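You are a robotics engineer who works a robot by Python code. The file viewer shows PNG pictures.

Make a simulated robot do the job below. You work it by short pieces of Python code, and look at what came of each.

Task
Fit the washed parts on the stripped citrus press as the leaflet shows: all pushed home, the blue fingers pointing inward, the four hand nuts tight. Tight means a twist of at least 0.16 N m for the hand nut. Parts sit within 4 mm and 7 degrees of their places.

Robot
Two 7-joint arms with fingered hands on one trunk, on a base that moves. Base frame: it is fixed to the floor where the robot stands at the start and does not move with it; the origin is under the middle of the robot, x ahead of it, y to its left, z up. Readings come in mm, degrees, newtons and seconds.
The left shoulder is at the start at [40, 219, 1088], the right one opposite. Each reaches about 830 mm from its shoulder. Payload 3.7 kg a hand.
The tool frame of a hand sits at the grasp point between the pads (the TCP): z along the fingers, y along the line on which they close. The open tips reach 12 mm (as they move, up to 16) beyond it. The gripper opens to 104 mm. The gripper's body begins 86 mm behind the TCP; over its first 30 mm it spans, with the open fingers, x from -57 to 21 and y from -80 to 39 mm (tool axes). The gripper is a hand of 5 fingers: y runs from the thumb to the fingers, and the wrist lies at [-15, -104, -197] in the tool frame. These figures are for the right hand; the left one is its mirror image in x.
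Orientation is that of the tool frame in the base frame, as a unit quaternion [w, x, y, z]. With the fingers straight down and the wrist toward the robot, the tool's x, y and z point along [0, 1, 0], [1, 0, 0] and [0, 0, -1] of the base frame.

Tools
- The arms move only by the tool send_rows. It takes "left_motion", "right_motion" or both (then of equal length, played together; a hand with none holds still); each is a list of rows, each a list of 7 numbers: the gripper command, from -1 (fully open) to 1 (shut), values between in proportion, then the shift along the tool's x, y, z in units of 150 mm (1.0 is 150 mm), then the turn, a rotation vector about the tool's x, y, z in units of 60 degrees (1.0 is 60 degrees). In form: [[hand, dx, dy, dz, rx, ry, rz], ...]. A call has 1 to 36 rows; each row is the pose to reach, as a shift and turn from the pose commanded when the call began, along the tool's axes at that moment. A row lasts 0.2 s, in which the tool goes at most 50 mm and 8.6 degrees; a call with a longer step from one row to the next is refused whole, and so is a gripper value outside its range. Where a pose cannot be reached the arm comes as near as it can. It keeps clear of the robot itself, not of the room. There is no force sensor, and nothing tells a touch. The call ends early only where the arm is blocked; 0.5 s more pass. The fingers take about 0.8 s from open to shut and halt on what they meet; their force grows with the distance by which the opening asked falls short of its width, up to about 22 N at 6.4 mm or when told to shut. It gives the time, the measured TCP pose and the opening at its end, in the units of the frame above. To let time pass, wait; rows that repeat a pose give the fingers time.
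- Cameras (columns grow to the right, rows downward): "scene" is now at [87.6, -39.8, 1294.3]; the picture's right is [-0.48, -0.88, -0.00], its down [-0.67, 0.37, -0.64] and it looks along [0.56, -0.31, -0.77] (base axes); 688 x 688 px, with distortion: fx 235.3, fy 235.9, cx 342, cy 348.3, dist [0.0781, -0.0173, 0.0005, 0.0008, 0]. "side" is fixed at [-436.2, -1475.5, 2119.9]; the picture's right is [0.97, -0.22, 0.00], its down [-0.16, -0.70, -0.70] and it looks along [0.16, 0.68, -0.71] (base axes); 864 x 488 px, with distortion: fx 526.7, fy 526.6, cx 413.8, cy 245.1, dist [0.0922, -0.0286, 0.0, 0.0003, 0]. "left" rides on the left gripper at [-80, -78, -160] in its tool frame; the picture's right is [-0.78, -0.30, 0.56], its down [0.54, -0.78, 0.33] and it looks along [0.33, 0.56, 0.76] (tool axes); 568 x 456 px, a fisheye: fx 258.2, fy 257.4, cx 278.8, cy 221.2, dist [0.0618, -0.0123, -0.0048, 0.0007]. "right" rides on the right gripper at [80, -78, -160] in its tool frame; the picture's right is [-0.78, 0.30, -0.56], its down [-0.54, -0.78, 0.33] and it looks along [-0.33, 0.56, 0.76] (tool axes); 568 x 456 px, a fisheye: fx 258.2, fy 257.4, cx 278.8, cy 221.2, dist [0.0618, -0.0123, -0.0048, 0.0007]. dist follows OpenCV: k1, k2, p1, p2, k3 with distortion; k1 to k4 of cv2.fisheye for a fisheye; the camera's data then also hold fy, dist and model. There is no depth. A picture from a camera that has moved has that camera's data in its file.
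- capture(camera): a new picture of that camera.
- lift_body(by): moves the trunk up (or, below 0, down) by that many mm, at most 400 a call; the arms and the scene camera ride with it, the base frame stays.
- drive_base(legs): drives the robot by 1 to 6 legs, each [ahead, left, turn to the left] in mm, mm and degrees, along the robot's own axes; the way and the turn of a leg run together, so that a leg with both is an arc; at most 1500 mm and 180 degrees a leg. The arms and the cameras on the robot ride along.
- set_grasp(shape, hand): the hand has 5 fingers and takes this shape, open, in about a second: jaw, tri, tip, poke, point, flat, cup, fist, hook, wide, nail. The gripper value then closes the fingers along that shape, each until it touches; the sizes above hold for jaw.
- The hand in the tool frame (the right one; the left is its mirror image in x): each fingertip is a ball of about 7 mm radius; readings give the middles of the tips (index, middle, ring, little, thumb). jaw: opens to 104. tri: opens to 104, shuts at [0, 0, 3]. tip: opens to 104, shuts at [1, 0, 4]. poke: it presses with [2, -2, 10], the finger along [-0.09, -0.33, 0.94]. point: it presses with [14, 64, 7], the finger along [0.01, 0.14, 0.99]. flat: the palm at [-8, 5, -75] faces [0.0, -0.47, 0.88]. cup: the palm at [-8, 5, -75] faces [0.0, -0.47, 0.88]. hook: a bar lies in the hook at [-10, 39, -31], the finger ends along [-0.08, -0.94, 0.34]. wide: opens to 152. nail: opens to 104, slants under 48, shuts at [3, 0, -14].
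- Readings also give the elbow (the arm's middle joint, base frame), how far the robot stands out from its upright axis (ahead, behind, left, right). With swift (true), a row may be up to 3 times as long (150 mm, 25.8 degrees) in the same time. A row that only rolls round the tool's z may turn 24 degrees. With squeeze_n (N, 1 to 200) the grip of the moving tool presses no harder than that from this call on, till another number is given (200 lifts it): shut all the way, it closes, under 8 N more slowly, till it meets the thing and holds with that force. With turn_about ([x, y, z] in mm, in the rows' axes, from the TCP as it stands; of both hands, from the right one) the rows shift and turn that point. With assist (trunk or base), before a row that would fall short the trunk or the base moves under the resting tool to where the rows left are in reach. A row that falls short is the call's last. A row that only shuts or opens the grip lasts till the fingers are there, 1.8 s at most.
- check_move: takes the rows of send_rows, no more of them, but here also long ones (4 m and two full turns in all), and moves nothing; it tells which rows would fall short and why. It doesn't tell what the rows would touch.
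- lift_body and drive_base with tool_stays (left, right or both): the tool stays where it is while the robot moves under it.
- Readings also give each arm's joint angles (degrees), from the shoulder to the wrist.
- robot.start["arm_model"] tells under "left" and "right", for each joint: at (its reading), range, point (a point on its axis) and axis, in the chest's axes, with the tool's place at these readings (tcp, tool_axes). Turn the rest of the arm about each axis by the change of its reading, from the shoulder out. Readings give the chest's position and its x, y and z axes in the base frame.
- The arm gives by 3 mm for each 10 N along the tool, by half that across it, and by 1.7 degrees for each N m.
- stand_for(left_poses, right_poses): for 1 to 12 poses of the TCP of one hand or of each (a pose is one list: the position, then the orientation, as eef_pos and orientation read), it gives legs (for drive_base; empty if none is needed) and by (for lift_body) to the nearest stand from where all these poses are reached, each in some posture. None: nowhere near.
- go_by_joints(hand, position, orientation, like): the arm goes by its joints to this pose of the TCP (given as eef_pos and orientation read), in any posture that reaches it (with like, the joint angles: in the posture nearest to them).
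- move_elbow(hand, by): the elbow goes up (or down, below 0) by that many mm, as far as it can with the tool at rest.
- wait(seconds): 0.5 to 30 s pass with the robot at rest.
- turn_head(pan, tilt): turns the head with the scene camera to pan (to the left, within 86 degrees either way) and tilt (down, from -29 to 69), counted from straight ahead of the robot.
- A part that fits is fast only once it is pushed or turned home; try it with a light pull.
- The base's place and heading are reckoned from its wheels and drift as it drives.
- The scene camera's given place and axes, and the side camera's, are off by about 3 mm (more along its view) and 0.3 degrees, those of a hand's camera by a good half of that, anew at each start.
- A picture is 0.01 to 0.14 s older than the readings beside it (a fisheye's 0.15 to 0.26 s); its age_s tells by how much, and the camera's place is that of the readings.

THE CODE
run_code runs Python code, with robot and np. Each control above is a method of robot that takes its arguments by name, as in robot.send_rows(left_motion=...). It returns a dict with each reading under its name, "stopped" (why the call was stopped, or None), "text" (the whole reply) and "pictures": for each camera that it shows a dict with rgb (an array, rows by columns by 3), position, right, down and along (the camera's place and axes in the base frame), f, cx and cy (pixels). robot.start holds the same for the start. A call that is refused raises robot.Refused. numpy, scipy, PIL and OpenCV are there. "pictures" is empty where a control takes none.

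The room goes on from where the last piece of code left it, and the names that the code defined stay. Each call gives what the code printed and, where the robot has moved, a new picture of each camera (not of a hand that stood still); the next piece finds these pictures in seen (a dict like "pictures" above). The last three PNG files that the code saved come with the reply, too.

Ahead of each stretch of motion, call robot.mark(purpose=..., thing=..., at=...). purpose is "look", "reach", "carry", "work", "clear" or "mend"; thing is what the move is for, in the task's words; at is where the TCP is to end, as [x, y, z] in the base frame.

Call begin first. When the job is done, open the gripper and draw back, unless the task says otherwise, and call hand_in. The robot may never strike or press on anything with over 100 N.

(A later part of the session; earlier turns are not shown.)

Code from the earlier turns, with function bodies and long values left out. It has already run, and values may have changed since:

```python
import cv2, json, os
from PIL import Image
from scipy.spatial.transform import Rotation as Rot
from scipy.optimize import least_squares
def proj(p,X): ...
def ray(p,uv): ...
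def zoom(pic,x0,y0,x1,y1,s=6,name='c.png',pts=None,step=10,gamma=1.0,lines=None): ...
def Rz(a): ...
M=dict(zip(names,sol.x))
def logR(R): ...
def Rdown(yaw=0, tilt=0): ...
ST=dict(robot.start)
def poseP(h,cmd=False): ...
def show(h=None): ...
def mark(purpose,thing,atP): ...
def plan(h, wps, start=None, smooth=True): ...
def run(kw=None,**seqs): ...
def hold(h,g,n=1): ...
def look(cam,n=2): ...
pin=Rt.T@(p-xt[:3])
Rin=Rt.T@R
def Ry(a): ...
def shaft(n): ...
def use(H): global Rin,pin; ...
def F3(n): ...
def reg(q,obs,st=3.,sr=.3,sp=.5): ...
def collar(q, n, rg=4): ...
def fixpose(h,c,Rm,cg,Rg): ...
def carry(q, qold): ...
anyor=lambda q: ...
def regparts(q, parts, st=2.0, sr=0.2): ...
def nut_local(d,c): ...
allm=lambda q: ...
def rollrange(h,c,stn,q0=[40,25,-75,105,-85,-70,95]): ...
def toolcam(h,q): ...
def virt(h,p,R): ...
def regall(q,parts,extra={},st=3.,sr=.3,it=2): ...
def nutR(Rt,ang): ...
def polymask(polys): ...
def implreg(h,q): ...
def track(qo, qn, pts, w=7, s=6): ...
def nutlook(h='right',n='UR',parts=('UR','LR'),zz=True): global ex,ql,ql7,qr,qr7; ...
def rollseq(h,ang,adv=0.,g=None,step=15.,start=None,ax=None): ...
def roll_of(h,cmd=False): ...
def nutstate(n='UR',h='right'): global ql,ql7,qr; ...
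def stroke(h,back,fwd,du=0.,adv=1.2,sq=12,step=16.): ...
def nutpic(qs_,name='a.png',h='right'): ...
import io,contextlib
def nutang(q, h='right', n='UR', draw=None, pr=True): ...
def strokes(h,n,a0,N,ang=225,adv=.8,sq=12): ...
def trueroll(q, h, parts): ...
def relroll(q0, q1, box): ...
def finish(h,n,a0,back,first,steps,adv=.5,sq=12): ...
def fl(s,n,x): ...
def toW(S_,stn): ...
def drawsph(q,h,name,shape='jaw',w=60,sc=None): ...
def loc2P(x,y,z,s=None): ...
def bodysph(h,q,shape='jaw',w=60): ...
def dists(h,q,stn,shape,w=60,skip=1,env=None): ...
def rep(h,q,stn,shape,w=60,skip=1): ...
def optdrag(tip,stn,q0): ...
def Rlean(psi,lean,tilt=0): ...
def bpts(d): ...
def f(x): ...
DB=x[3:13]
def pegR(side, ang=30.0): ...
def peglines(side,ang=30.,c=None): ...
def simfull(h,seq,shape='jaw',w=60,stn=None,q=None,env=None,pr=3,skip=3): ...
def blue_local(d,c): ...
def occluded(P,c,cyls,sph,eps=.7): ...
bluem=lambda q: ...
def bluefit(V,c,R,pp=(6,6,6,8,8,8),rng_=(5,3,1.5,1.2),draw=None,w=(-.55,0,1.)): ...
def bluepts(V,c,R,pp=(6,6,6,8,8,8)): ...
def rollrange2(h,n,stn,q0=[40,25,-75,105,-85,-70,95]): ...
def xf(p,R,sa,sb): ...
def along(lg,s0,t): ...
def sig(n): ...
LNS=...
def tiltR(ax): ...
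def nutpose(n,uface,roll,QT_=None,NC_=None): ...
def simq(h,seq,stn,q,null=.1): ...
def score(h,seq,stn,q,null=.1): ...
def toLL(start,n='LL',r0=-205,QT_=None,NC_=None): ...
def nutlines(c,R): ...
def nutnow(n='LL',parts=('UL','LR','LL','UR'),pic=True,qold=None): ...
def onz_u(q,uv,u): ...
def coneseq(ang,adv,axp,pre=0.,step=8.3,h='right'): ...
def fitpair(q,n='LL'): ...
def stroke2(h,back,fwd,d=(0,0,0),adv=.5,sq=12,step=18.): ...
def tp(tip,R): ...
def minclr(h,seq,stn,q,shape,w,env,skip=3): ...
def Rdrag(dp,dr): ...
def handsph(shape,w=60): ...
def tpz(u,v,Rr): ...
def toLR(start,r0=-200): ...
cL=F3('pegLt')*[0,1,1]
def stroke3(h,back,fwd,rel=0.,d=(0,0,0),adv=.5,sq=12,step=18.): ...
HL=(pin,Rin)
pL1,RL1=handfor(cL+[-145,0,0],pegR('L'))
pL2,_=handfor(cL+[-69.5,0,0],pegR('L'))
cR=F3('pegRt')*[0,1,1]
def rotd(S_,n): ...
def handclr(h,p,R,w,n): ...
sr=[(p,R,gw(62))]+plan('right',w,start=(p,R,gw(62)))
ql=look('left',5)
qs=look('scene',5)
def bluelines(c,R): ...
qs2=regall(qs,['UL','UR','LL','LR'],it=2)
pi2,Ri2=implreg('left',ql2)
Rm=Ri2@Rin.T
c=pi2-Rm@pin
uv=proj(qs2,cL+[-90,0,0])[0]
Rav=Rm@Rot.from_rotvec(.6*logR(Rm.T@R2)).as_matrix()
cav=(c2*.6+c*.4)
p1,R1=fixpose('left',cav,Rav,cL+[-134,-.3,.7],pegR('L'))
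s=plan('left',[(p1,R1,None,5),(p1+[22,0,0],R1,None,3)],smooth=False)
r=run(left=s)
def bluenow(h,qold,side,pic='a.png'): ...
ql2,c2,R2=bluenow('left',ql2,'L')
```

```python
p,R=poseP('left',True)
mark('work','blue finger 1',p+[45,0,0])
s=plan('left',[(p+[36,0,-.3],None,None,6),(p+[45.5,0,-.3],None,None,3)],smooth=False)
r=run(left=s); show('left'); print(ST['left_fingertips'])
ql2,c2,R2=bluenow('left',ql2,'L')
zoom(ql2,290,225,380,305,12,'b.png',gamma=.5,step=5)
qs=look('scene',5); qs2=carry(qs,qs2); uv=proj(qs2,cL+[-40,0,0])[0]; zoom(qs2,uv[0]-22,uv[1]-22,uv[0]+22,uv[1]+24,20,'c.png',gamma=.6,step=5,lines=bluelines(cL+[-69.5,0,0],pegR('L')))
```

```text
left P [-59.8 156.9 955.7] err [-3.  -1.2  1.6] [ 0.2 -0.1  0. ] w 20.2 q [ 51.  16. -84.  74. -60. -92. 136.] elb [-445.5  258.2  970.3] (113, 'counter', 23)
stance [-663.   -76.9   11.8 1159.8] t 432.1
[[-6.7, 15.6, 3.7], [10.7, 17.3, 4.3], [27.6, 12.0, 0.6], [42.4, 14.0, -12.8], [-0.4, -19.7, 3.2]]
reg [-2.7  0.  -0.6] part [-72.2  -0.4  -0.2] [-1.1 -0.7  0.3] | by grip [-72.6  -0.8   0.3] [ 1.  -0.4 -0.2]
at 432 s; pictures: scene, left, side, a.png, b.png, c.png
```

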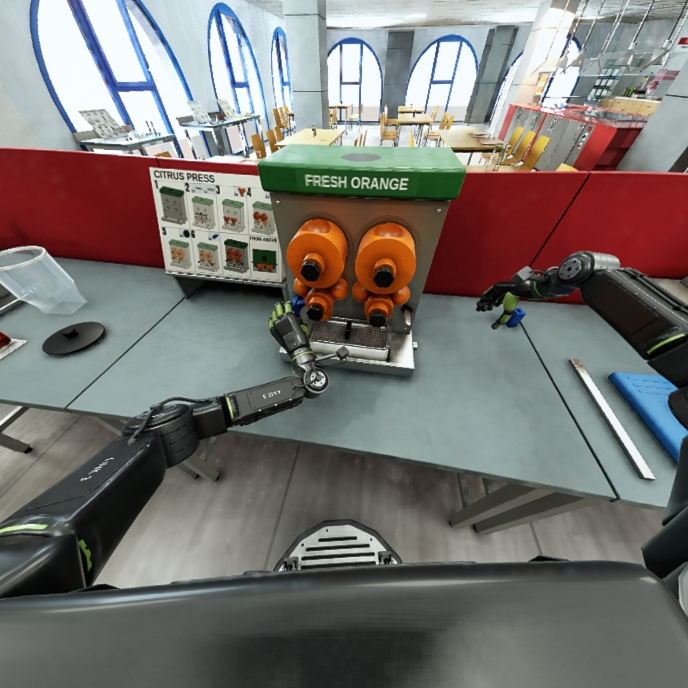

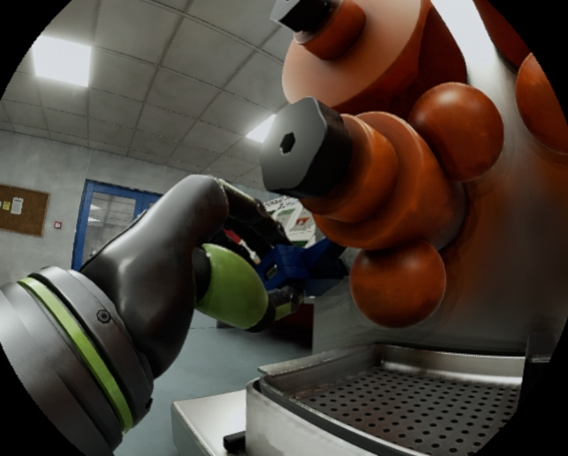

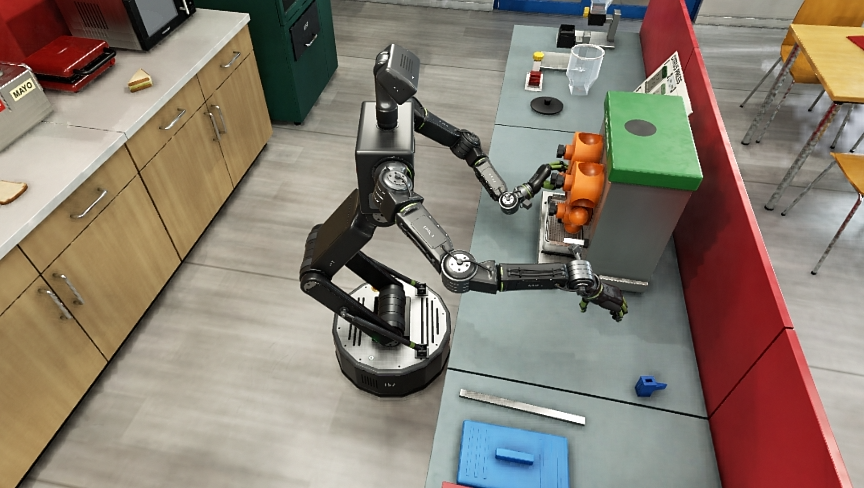

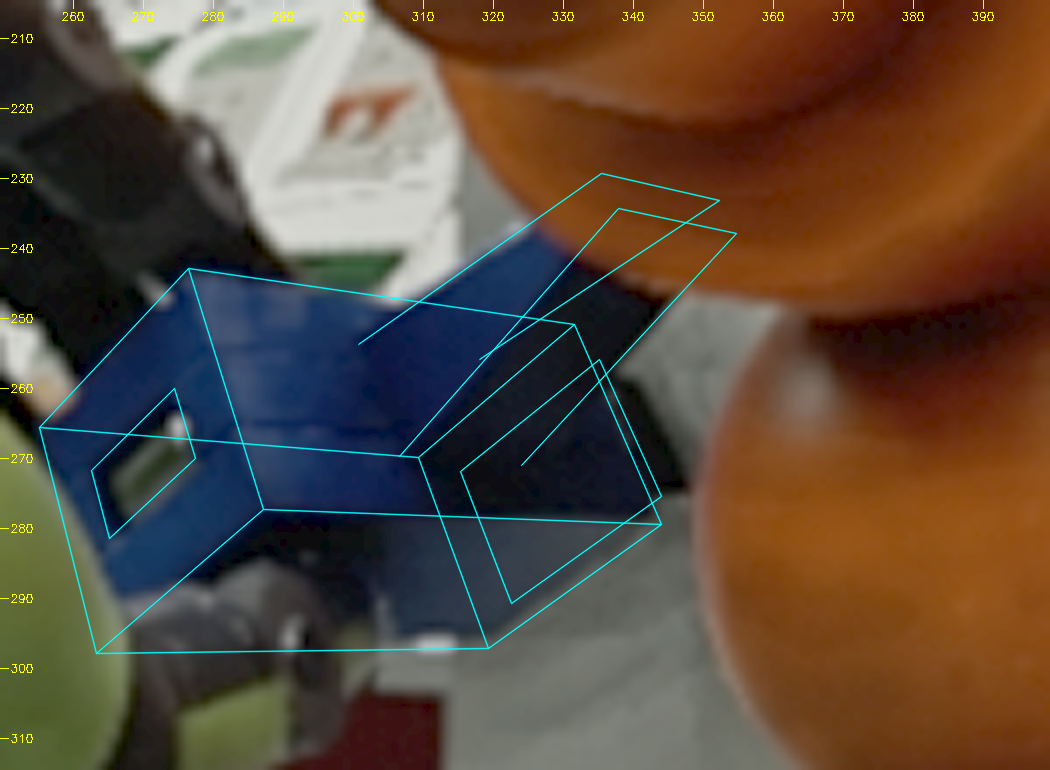

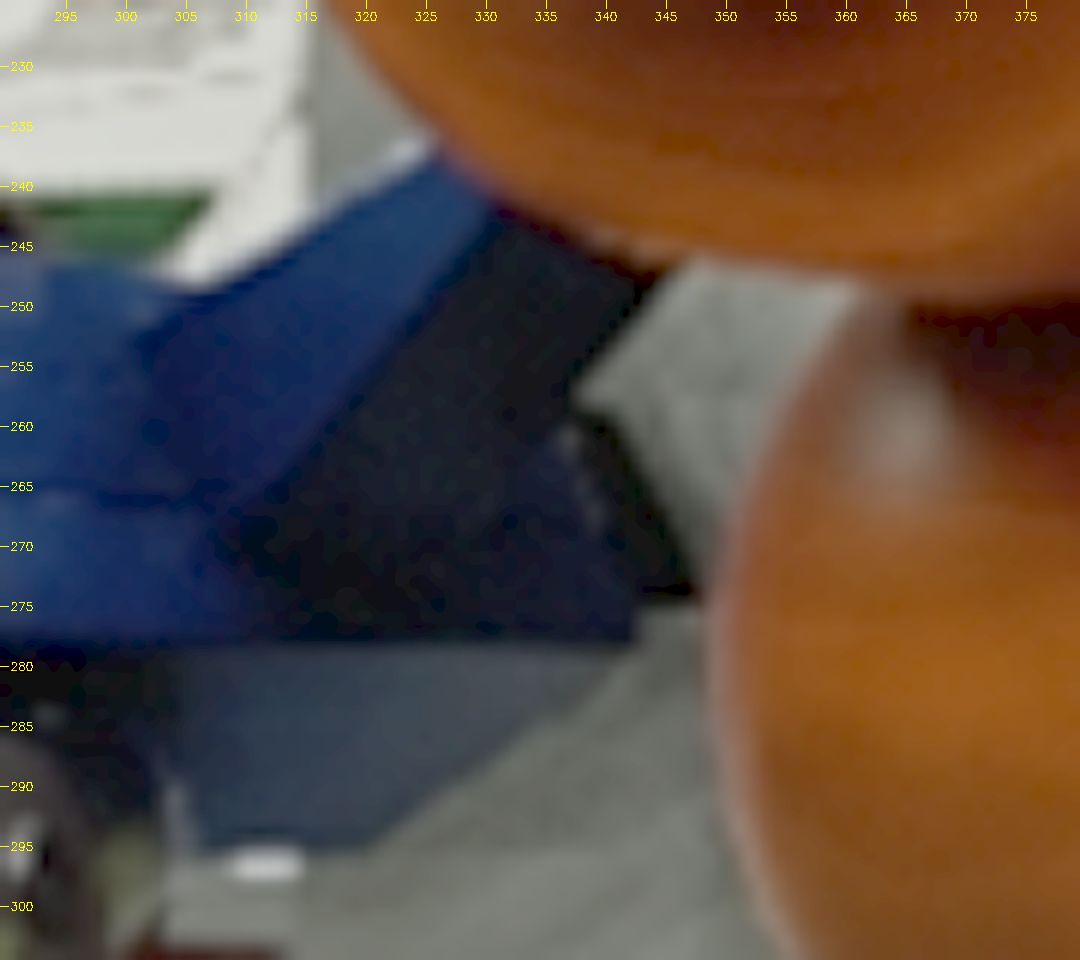

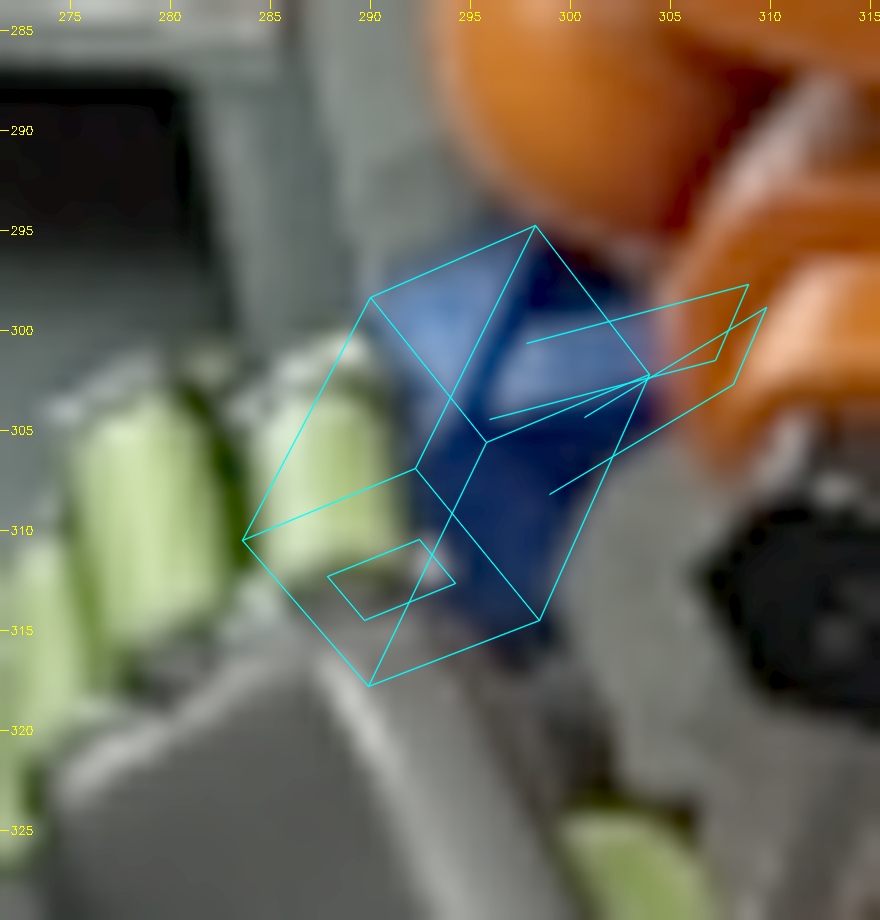

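```python
qa=ql2; p,R=poseP('left',True)
r=run(left=plan('left',[(p+[4.5,0,0],None,None,2.3)],smooth=False)); show('left'); print(ST['left_fingertips'])
ql2,c2,R2=bluenow('left',ql2,'L'); qb=ql2
def cmp(qs_,box,name='b.png',s=6,g=.5):
    x0,y0,x1,y1=box; im=np.concatenate([q['rgb'][y0:y1,x0:x1] for q in qs_],0); Image.fromarray(cv2.resize((255*(im/255.)**g).astype(np.uint8),None,fx=s,fy=s,interpolation=cv2.INTER_CUBIC)).save(name)
cmp([qa,qb],(250,240,365,302),s=9)
```

```text
left P [-58.7 157.4 955.7] err [-6.4 -0.7  1.6] [ 0.1 -0.1  0.1] w 20.5 q [ 51.  15. -84.  73. -60. -91. 136.] elb [-446.4  260.4  969.4] (112, 'counter', 22)
stance [-665.3  -76.5   11.8 1160. ] t 432.8
[[-6.7, 15.6, 3.7], [11.3, 16.6, 2.9], [27.6, 12.0, 0.6], [42.4, 14.0, -12.8], [-0.1, -21.2, 2.9]]
reg [-3.1  0.3 -1.7] part [-72.8  -0.4  -0.8] [-1.1 -1.3 -0.2] | by grip [-72.4  -1.2  -0.2] [ 1.  -0.3 -0.2]
at 433 s; pictures: scene, side, a.png, b.png
```

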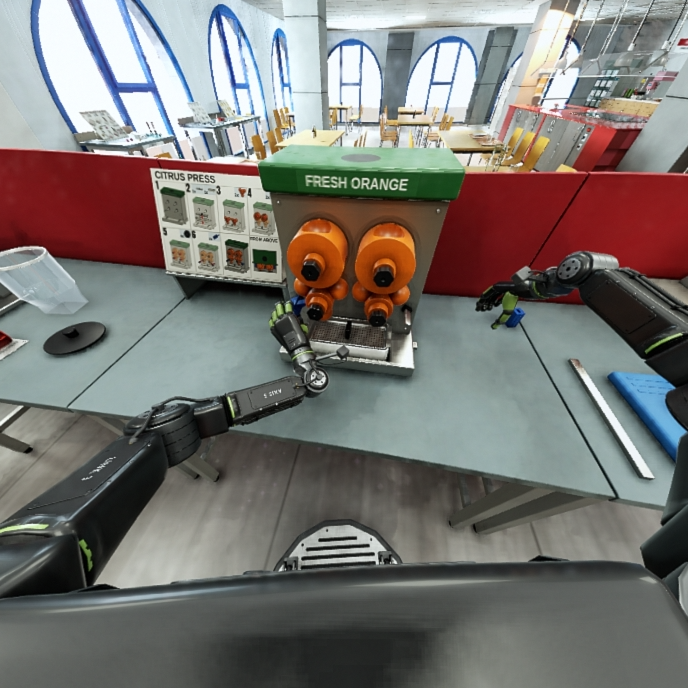

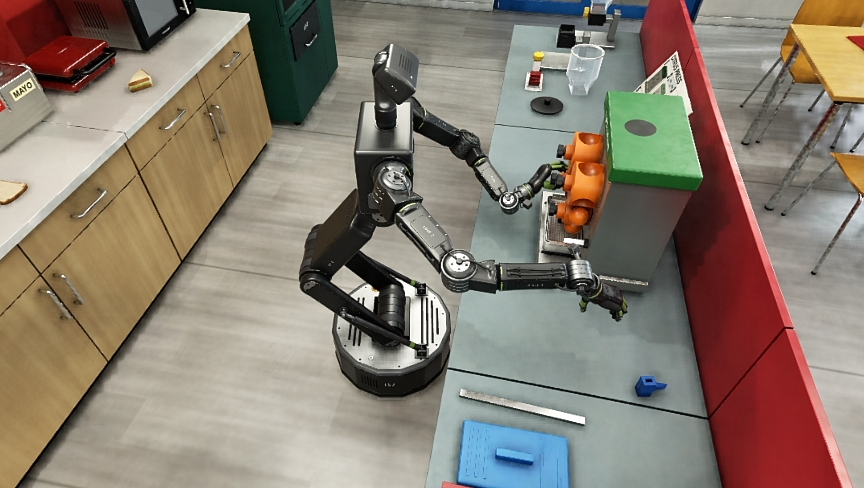

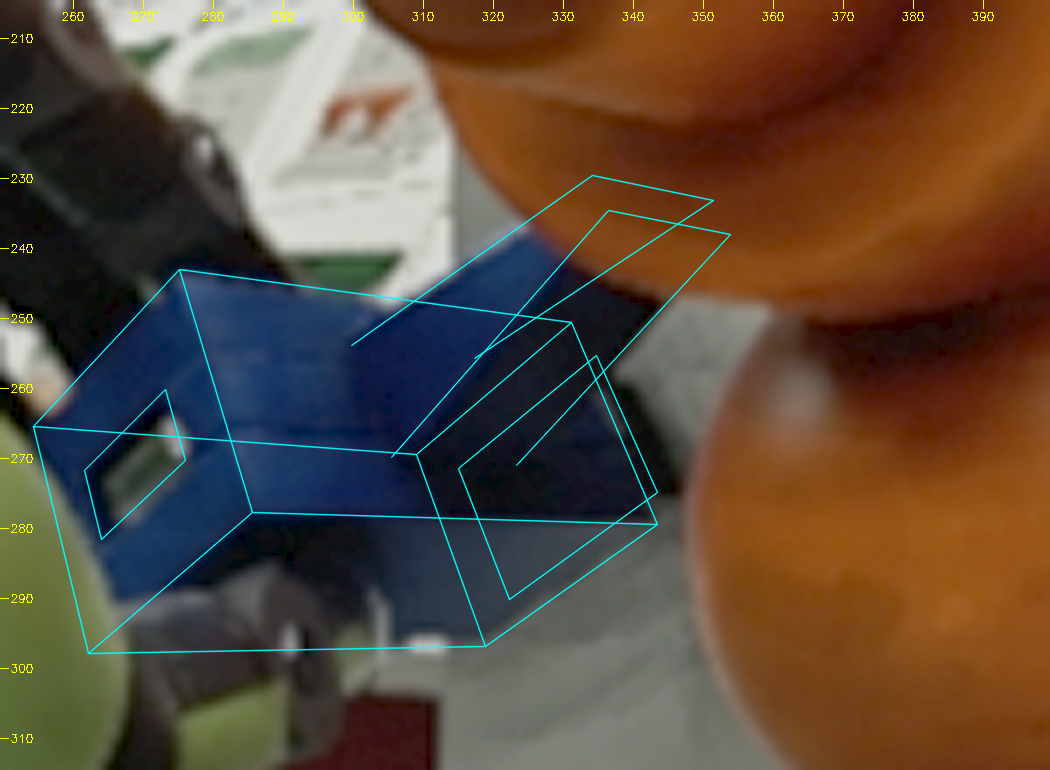

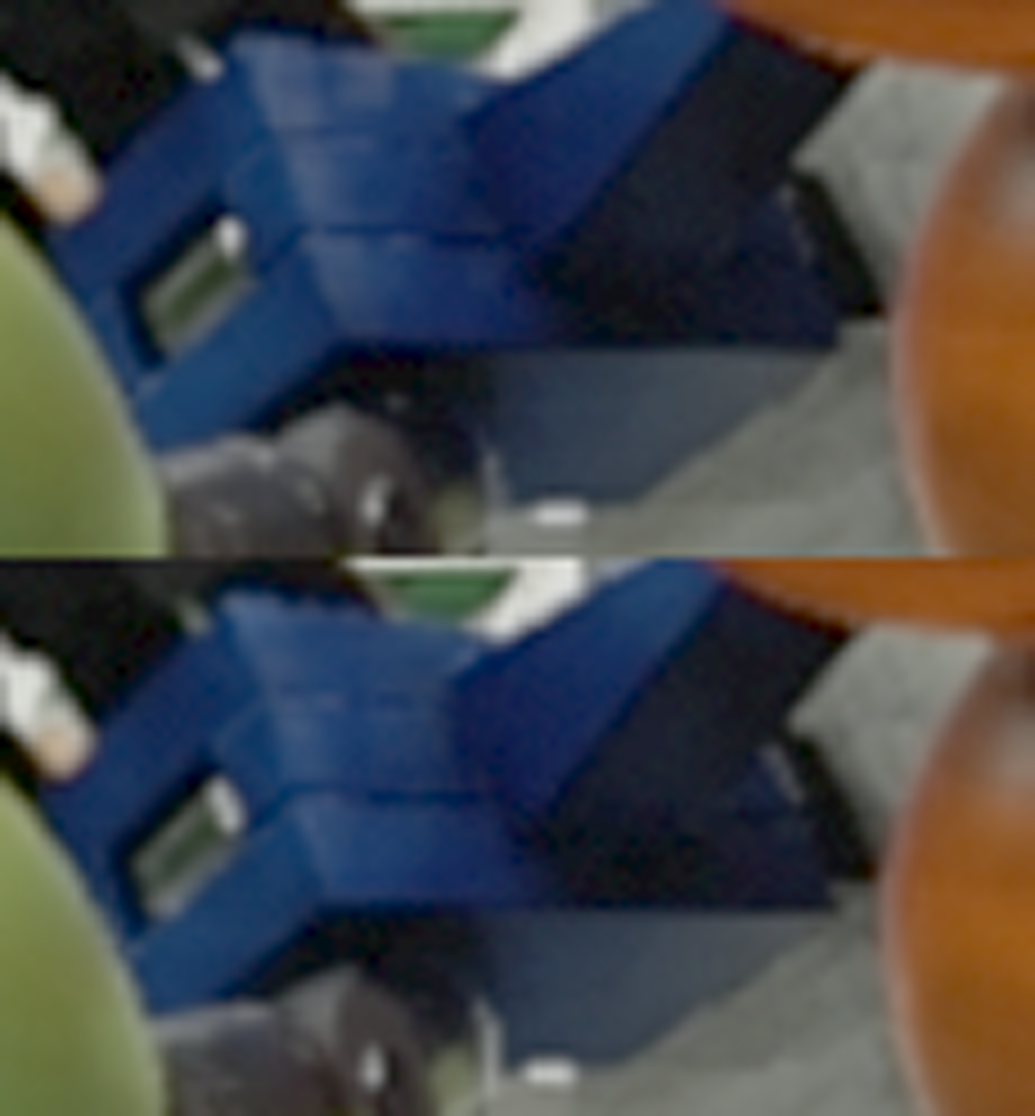

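```python
p,R=poseP('left',True)
r=run(left=plan('left',[(p+[-11.5,0,0],None,None,4)],smooth=False)); show('left'); print(ST['left_fingertips'])
ql2,c2,R2=bluenow('left',ql2,'L'); qc=ql2
cmp([qb,qc],(250,240,365,302),s=9)
```

```text
left P [-63.1 157.8 955.5] err [ 0.7 -0.3  1.4] [ 0.1 -0.   0.1] w 20.2 q [ 52.  16. -85.  76. -59. -93. 136.] elb [-444.6  265.9  968.8] (116, 'counter', 25)
stance [-660.4  -75.5   11.8 1160.5] t 433.9
[[-6.7, 15.6, 3.7], [11.7, 17.1, 3.4], [27.6, 12.0, 0.6], [42.4, 14.0, -12.8], [-0.4, -21.2, 3.1]]
reg [-2.1 -0.7 -0.5] part [-74.1  -0.7  -0. ] [-1.4 -1.8  0.8] | by grip [-74.7  -0.2   0.8] [ 0.8 -0.4 -0.2]
at 434 s; pictures: scene, left, side, a.png, b.png
```

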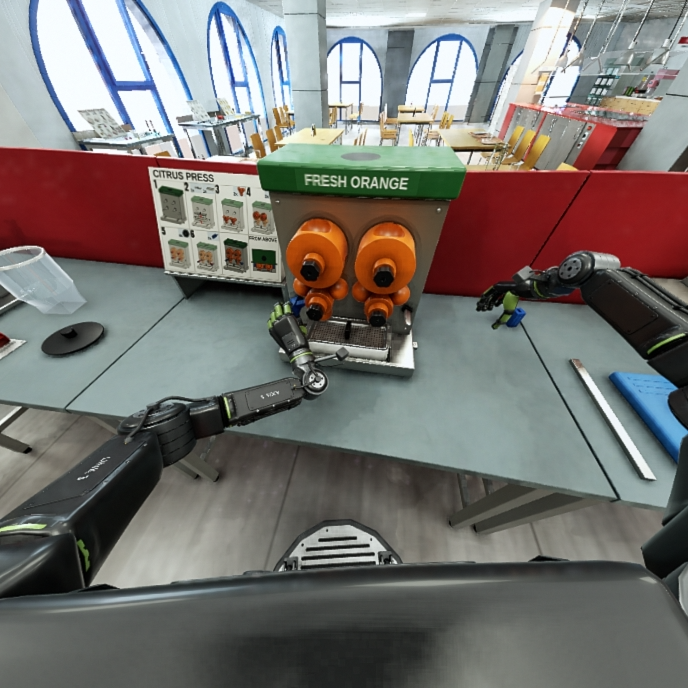

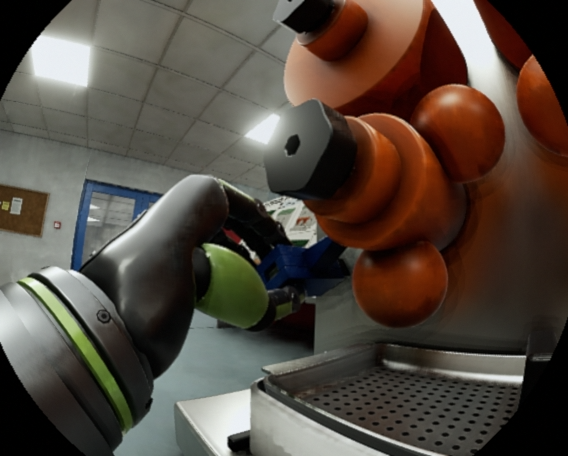

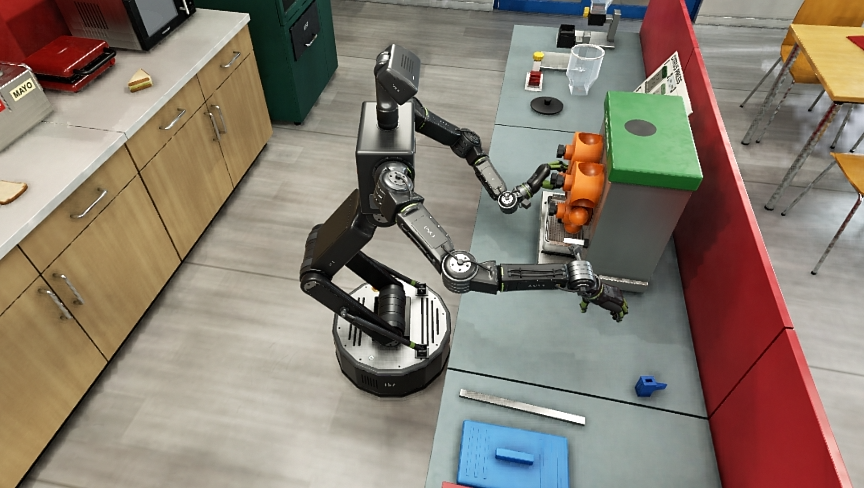

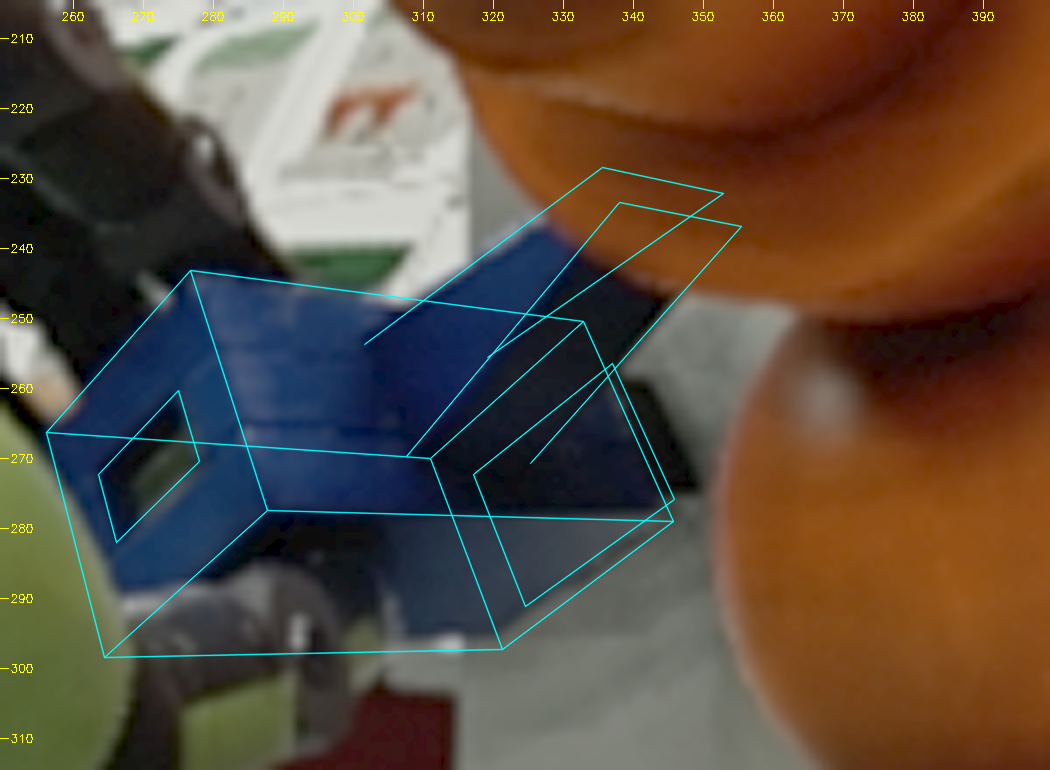

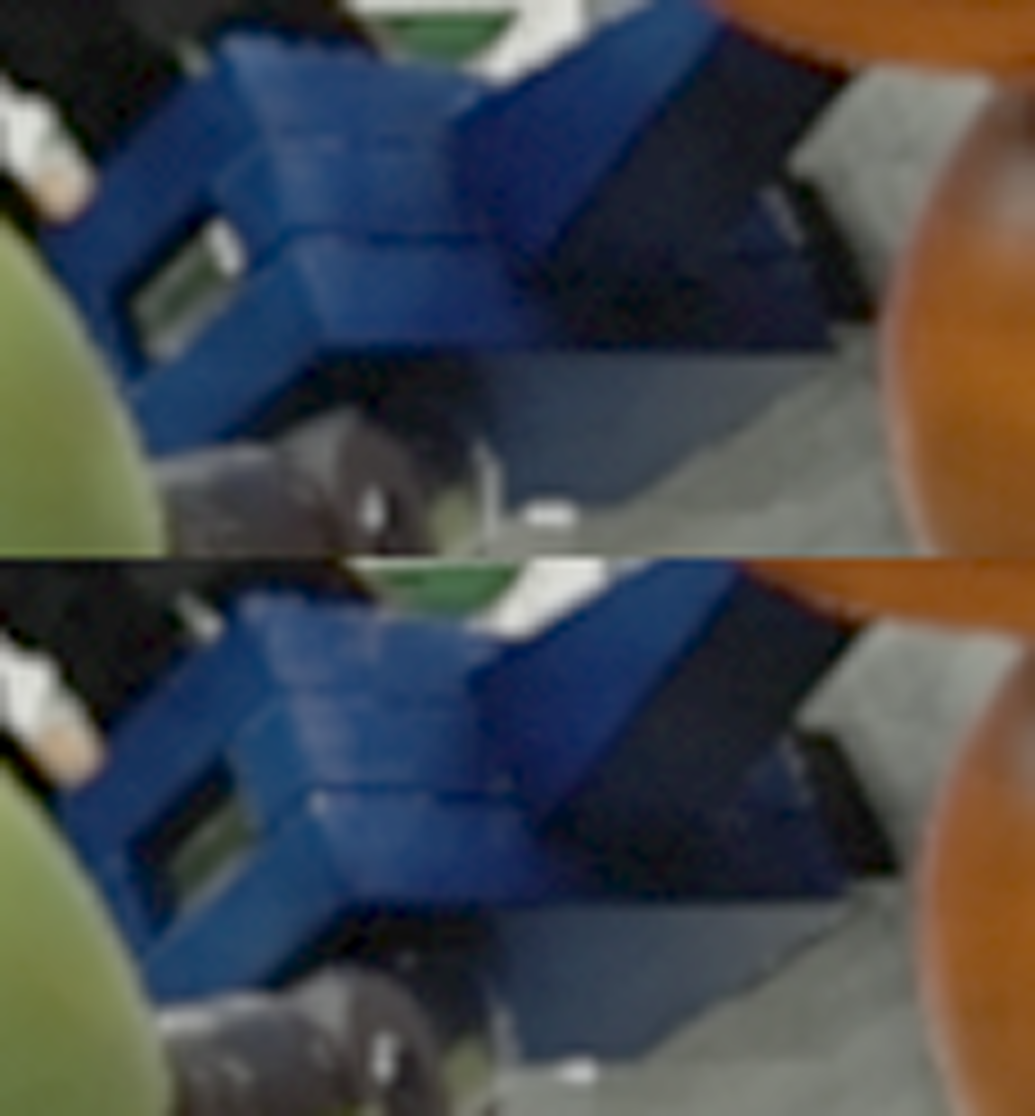

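```python
qr=look('right',5)
zoom(qr,0,40,90,130,11,'a.png',gamma=.6,step=5)
zoom(qr,0,40,90,130,11,'b.png',gamma=.6,step=5,lines=peglines('R')+LNS)
print(qr['position'],M)
qs=look('scene',6); qs2=carry(qs,qs2); uv=proj(qs2,cL+[-30,0,0])[0]; zoom(qs2,uv[0]-18,uv[1]-16,uv[0]+18,uv[1]+20,24,'c.png',gamma=.55,step=5)
```

```text
[ -55.7 -358.9 1096.2] {'x0': np.float64(401.30386177322754), 'y0': np.float64(-326.3897813074341), 'hd': np.float64(-24.840773741474695), 'a': np.float64(78.34564192828812), 'zU': np.float64(1111.9034286656163), 'zL': np.float64(999.4218996576168), 'ut': np.float64(-118.17590445083322), 'ub': np.float64(-131.55061906571652), 'wb': np.float64(198.92293758512238), 'zb': np.float64(846.7611134437201), 'ubb': np.float64(200.79719626879296), 'sv': np.float64(172.8954885393495), 'sz': np.float64(1200.348678601765), 'tu': np.float64(0.28863151621991473), 'tv': np.float64(213.01701133851887), 'tz': np.float64(811.1247666009447), 'pu': np.float64(-68.71043030625431), 'pv': np.float64(161.91083845490408), 'pz': np.float64(952.0933797217369)}
Traceback (most recent call last):
  File "code230", line 6, in <module>
    qs=look('scene',6); qs2=carry(qs,qs2); uv=proj(qs2,cL+[-30,0,0])[0]; zoom(qs2,uv[0]-18,uv[1]-16,uv[0]+18,uv[1]+20,24,'c.png',gamma=.55,step=5)
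                            ~~~~~^^^^^^^^
  File "code82", line 7, in carry
    return moved(q,qold['x'])
                   ~~~~^^^^^
KeyError: 'x'
at 434 s; pictures: a.png, b.png
```

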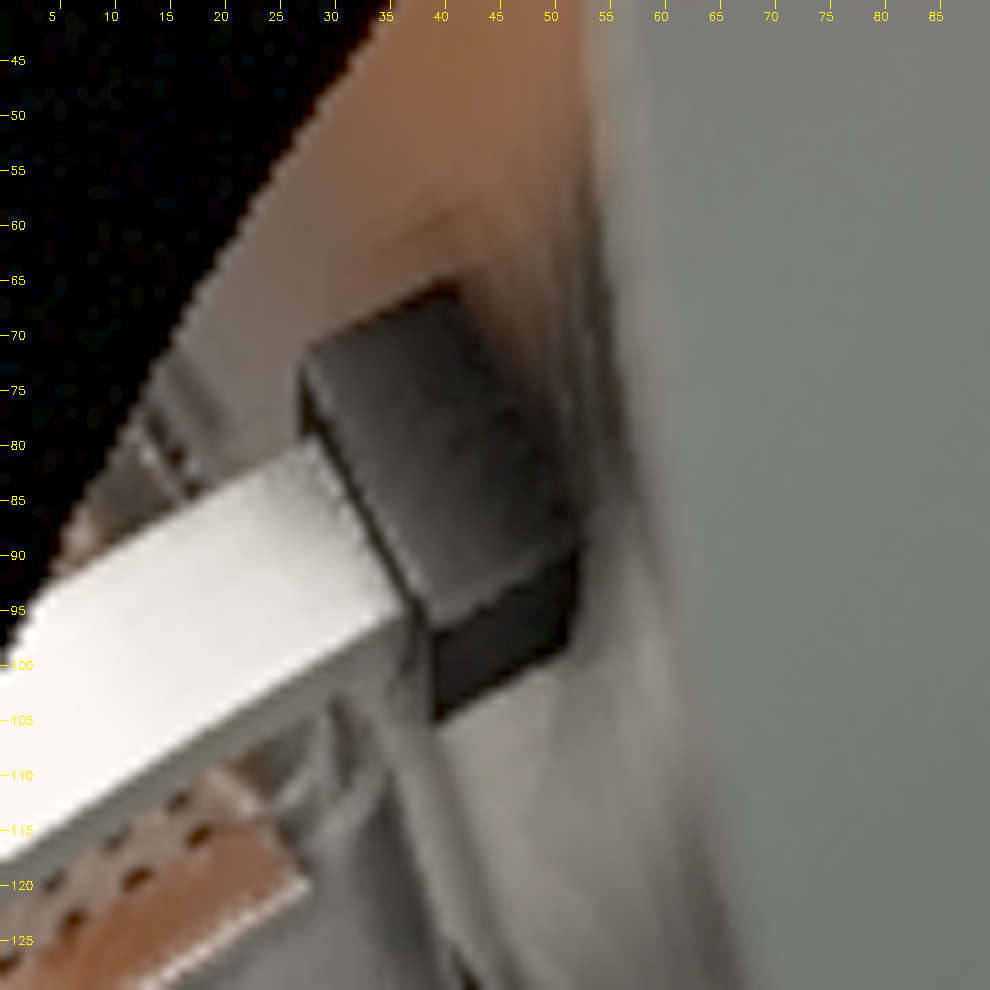

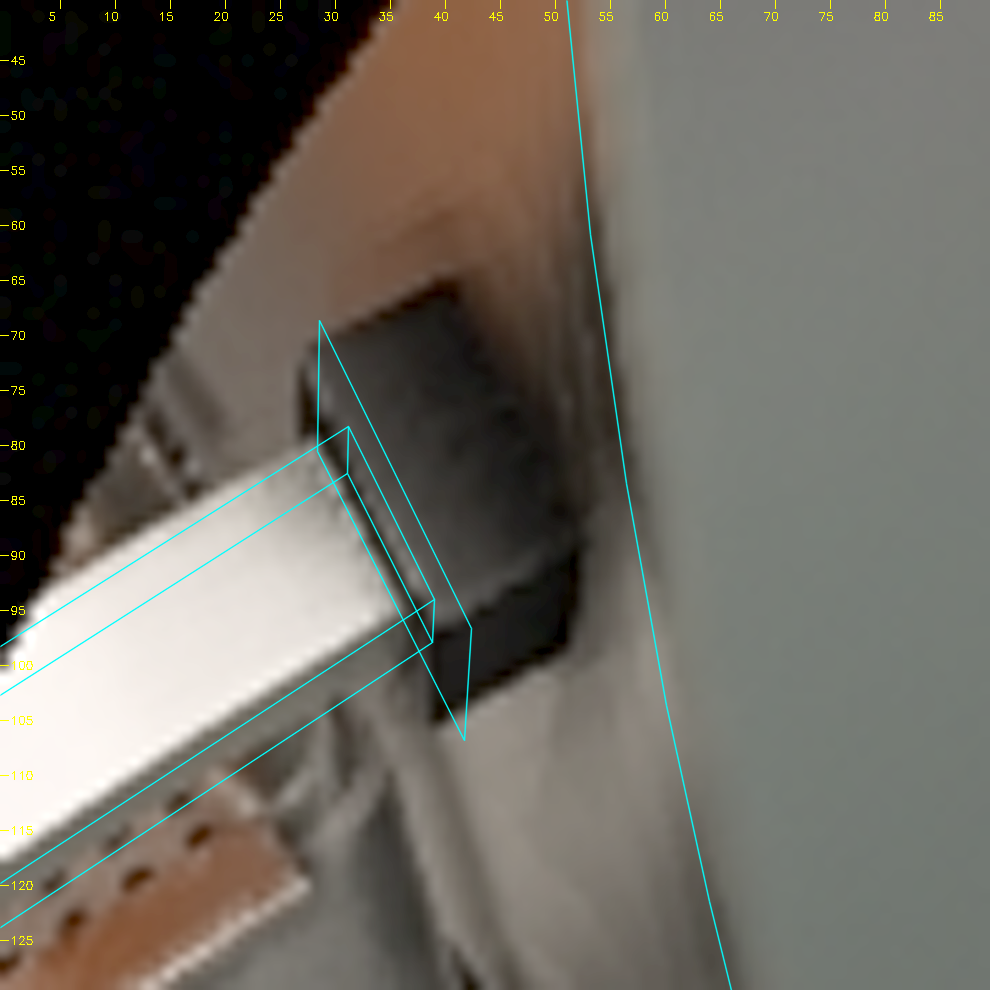

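```python
def u_on_line(q,uv,P0):
    # u at which the ray meets the line through P0 along u, and the miss distance
    d=ray(q,uv); o=q['position']; e=np.array([1.,0,0]); A=np.stack([d,-e],1); x,*_=np.linalg.lstsq(A,P0-o,rcond=None); return round(float(x[1]+P0[0]),1),round(float(np.linalg.norm(o+d*x[0]-P0-e*x[1])),1)
RR=pegR('R'); RL=pegR('L')
print('right block: front',[u_on_line(qr,uv,cR+RR@np.array([a,b,0])) for uv,a,b in(((27.3,71),12.5,9),((39,96.5),-12.5,9),((39,105.3),-12.5,-9))],'rear',[u_on_line(qr,uv,cR+RR@np.array([a,b,0])) for uv,a,b in(((41,65),12.5,9),((52.8,88.7),-12.5,9),((51.5,99),-12.5,-9))])
print(np.round(RR,2).tolist(),np.round(RL,2).tolist())
zoom(qb,322,250,356,286,26,'a.png',gamma=.42,step=2); zoom(qc,322,250,356,286,26,'b.png',gamma=.42,step=2)
qs=look('scene',6); qs2=regall(qs,['UL','UR','LR'],it=1); uv=proj(qs2,cL+[-30,0,0])[0]; zoom(qs2,uv[0]-18,uv[1]-16,uv[0]+18,uv[1]+20,24,'c.png',gamma=.55,step=5)
```

```text
right block: front [(-5.5, 8.8), (-5.8, 7.1), (-11.9, 5.8)] rear [(7.5, 8.1), (7.7, 7.3), (-0.8, 6.3)]
[[0.0, 0.0, -1.0], [0.87, 0.5, 0.0], [0.5, -0.87, 0.0]] [[0.0, 0.0, -1.0], [-0.87, 0.5, 0.0], [0.5, 0.87, 0.0]]
reg [-0.7  0.   1. ] [0.06, 0.01, -0.02] res [[-0.0, -0.1], [0.1, -0.2], [-0.1, 0.4]]
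at 434 s; pictures: a.png, b.png, c.png
```

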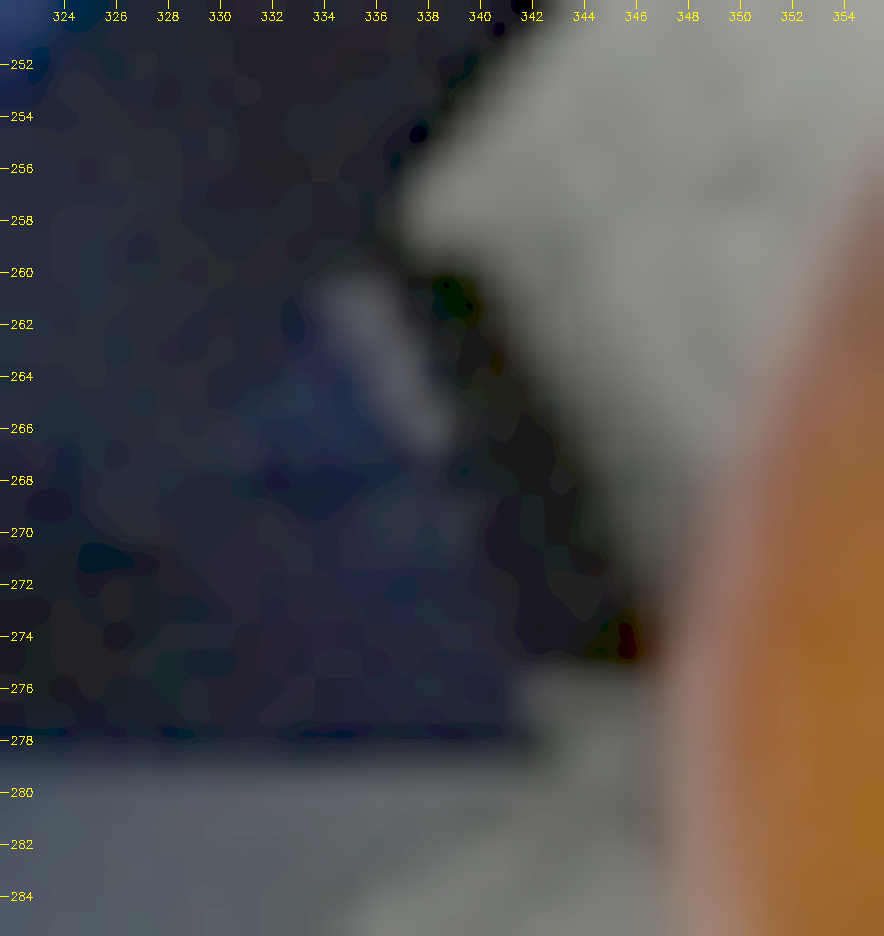

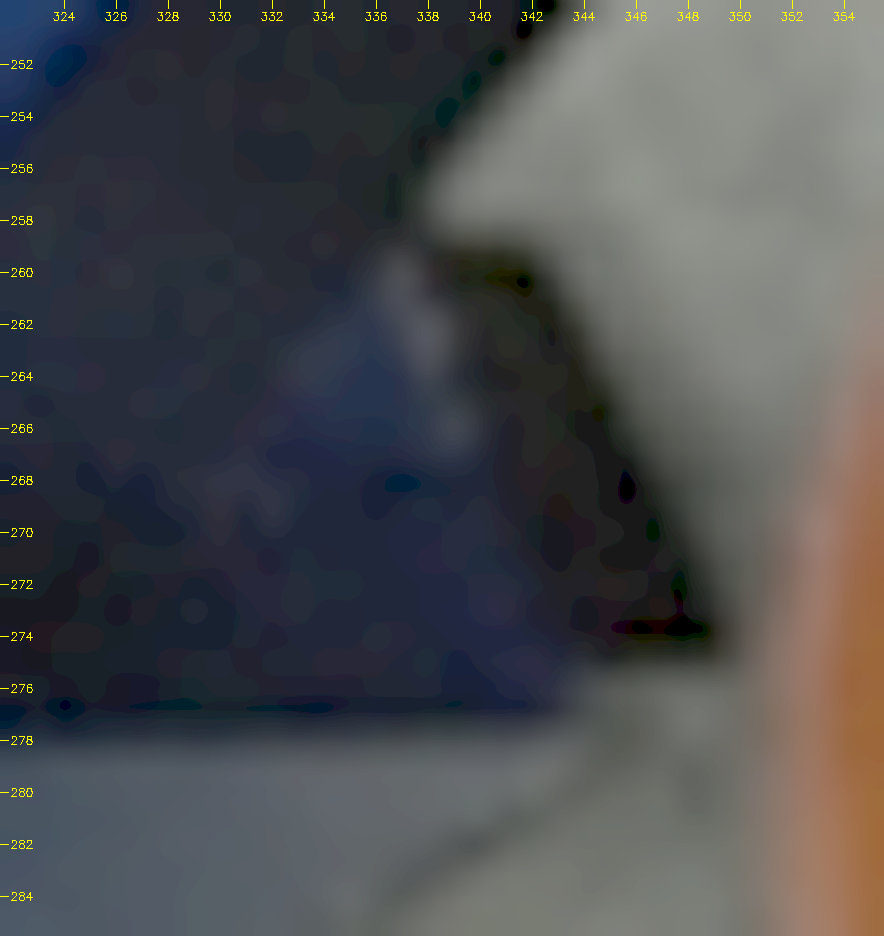

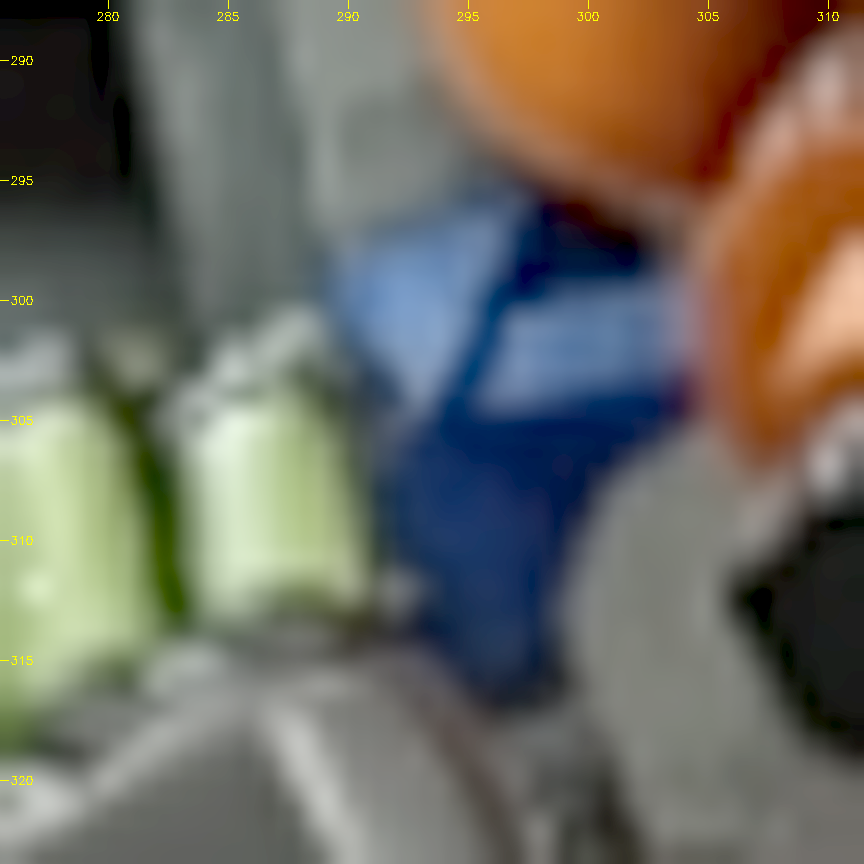

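```python
obsR=(((27.3,71),1,-1,0),((39,96.5),-1,-1,0),((39,105.3),-1,1,0),((41,65),1,-1,1),((52.8,88.7),-1,-1,1),((51.5,99),-1,1,1))
def f(x):
    a,b,dep=x[:3]; return np.concatenate([proj(qr,cR+x[3:6]+RR@np.array([s1*a,s2*b,0])+[3-dep*(1-k),0,0])[0]-uv for uv,s1,s2,k in obsR]+[x[3:6]/4])
s_=least_squares(f,[12.5,9,12.5,0,0,0]); print('block half sizes, depth',s_.x,np.round(s_.fun,1))
a,b,dep=s_.x[:3]
for q,bc,pc_ in((qb,(347.2,275),(342.5,278.5)),(qc,(350,274.7),(344.3,277.5))):
    B_=proj(q,cL+RL@np.array([a,-b,0])+[3,0,0])[0]
    for dims in((16,14.2),(15.5,13.7)):
        P0=proj(q,cL+RL@np.array([dims[0],-dims[1],0])+[3-dep,0,0])[0]; P1=proj(q,cL+RL@np.array([dims[0],-dims[1],0])+[3-dep-1,0,0])[0]
        e=(np.array(pc_)-bc)-(P0-B_); print('block res',np.array(bc)-B_,'dims',dims,'excess px',e,'gap mm',round(float(e@(P1-P0)/np.sum((P1-P0)**2)),1))
```

```text
block half sizes, depth [12.3  9.2 12.1  0.3  0.1  0.2] [-0.1  0.5  0.4 -0.3 -0.   0.4 -0.3 -0.3  0.1  0.2 -0.1 -0.4  0.1  0.   0.1]
block res [-1.7 -0.3] dims (16, 14.2) excess px [-1.3  0.8] gap mm 1.7
block res [-1.7 -0.3] dims (15.5, 13.7) excess px [-0.6  1. ] gap mm 0.8
block res [-1.1 -1.5] dims (16, 14.2) excess px [-2.5  0. ] gap mm 3.4
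block res [-1.1 -1.5] dims (15.5, 13.7) excess px [-1.8  0.2] gap mm 2.5
at 434 s; pictures: none, as the robot has not moved
```

```python
p,R=poseP('left',True)
r=run({'squeeze_n':24},left=plan('left',[(p+[9,0,0],None,None,4.5),(p+[19,0,0],None,None,2.5)],smooth=False)); show('left'); print(ST['left_fingertips'])
ql2,c2,R2=bluenow('left',ql2,'L'); qd_=ql2
cmp([qb,qd_],(250,240,365,302),s=9)
zoom(qd_,322,250,356,286,26,'c.png',gamma=.42,step=2)
```

```text
left P [-57.  156.8 955.3] err [-12.2  -1.3   1.2] [ 0.1 -0.1  0.3] w 20.3 q [ 52.  14. -84.  72. -59. -92. 137.] elb [-439.3  253.6  971.5] (111, 'counter', 23)
stance [-667.7  -77.    11.8 1161.1] t 435.3
[[-4.8, 17.1, 3.0], [11.7, 17.1, 3.4], [27.6, 12.0, 0.6], [42.4, 14.0, -12.8], [0.7, -20.0, 2.6]]
reg [-3.8 -0.6 -1.3] part [-72.3  -1.8  -1.2] [-0.9 -1.9  0.5] | by grip [-70.7  -2.5  -0.6] [ 1.4 -0.4 -0.2]
at 435 s; pictures: scene, right, left, side, a.png, b.png, c.png
```

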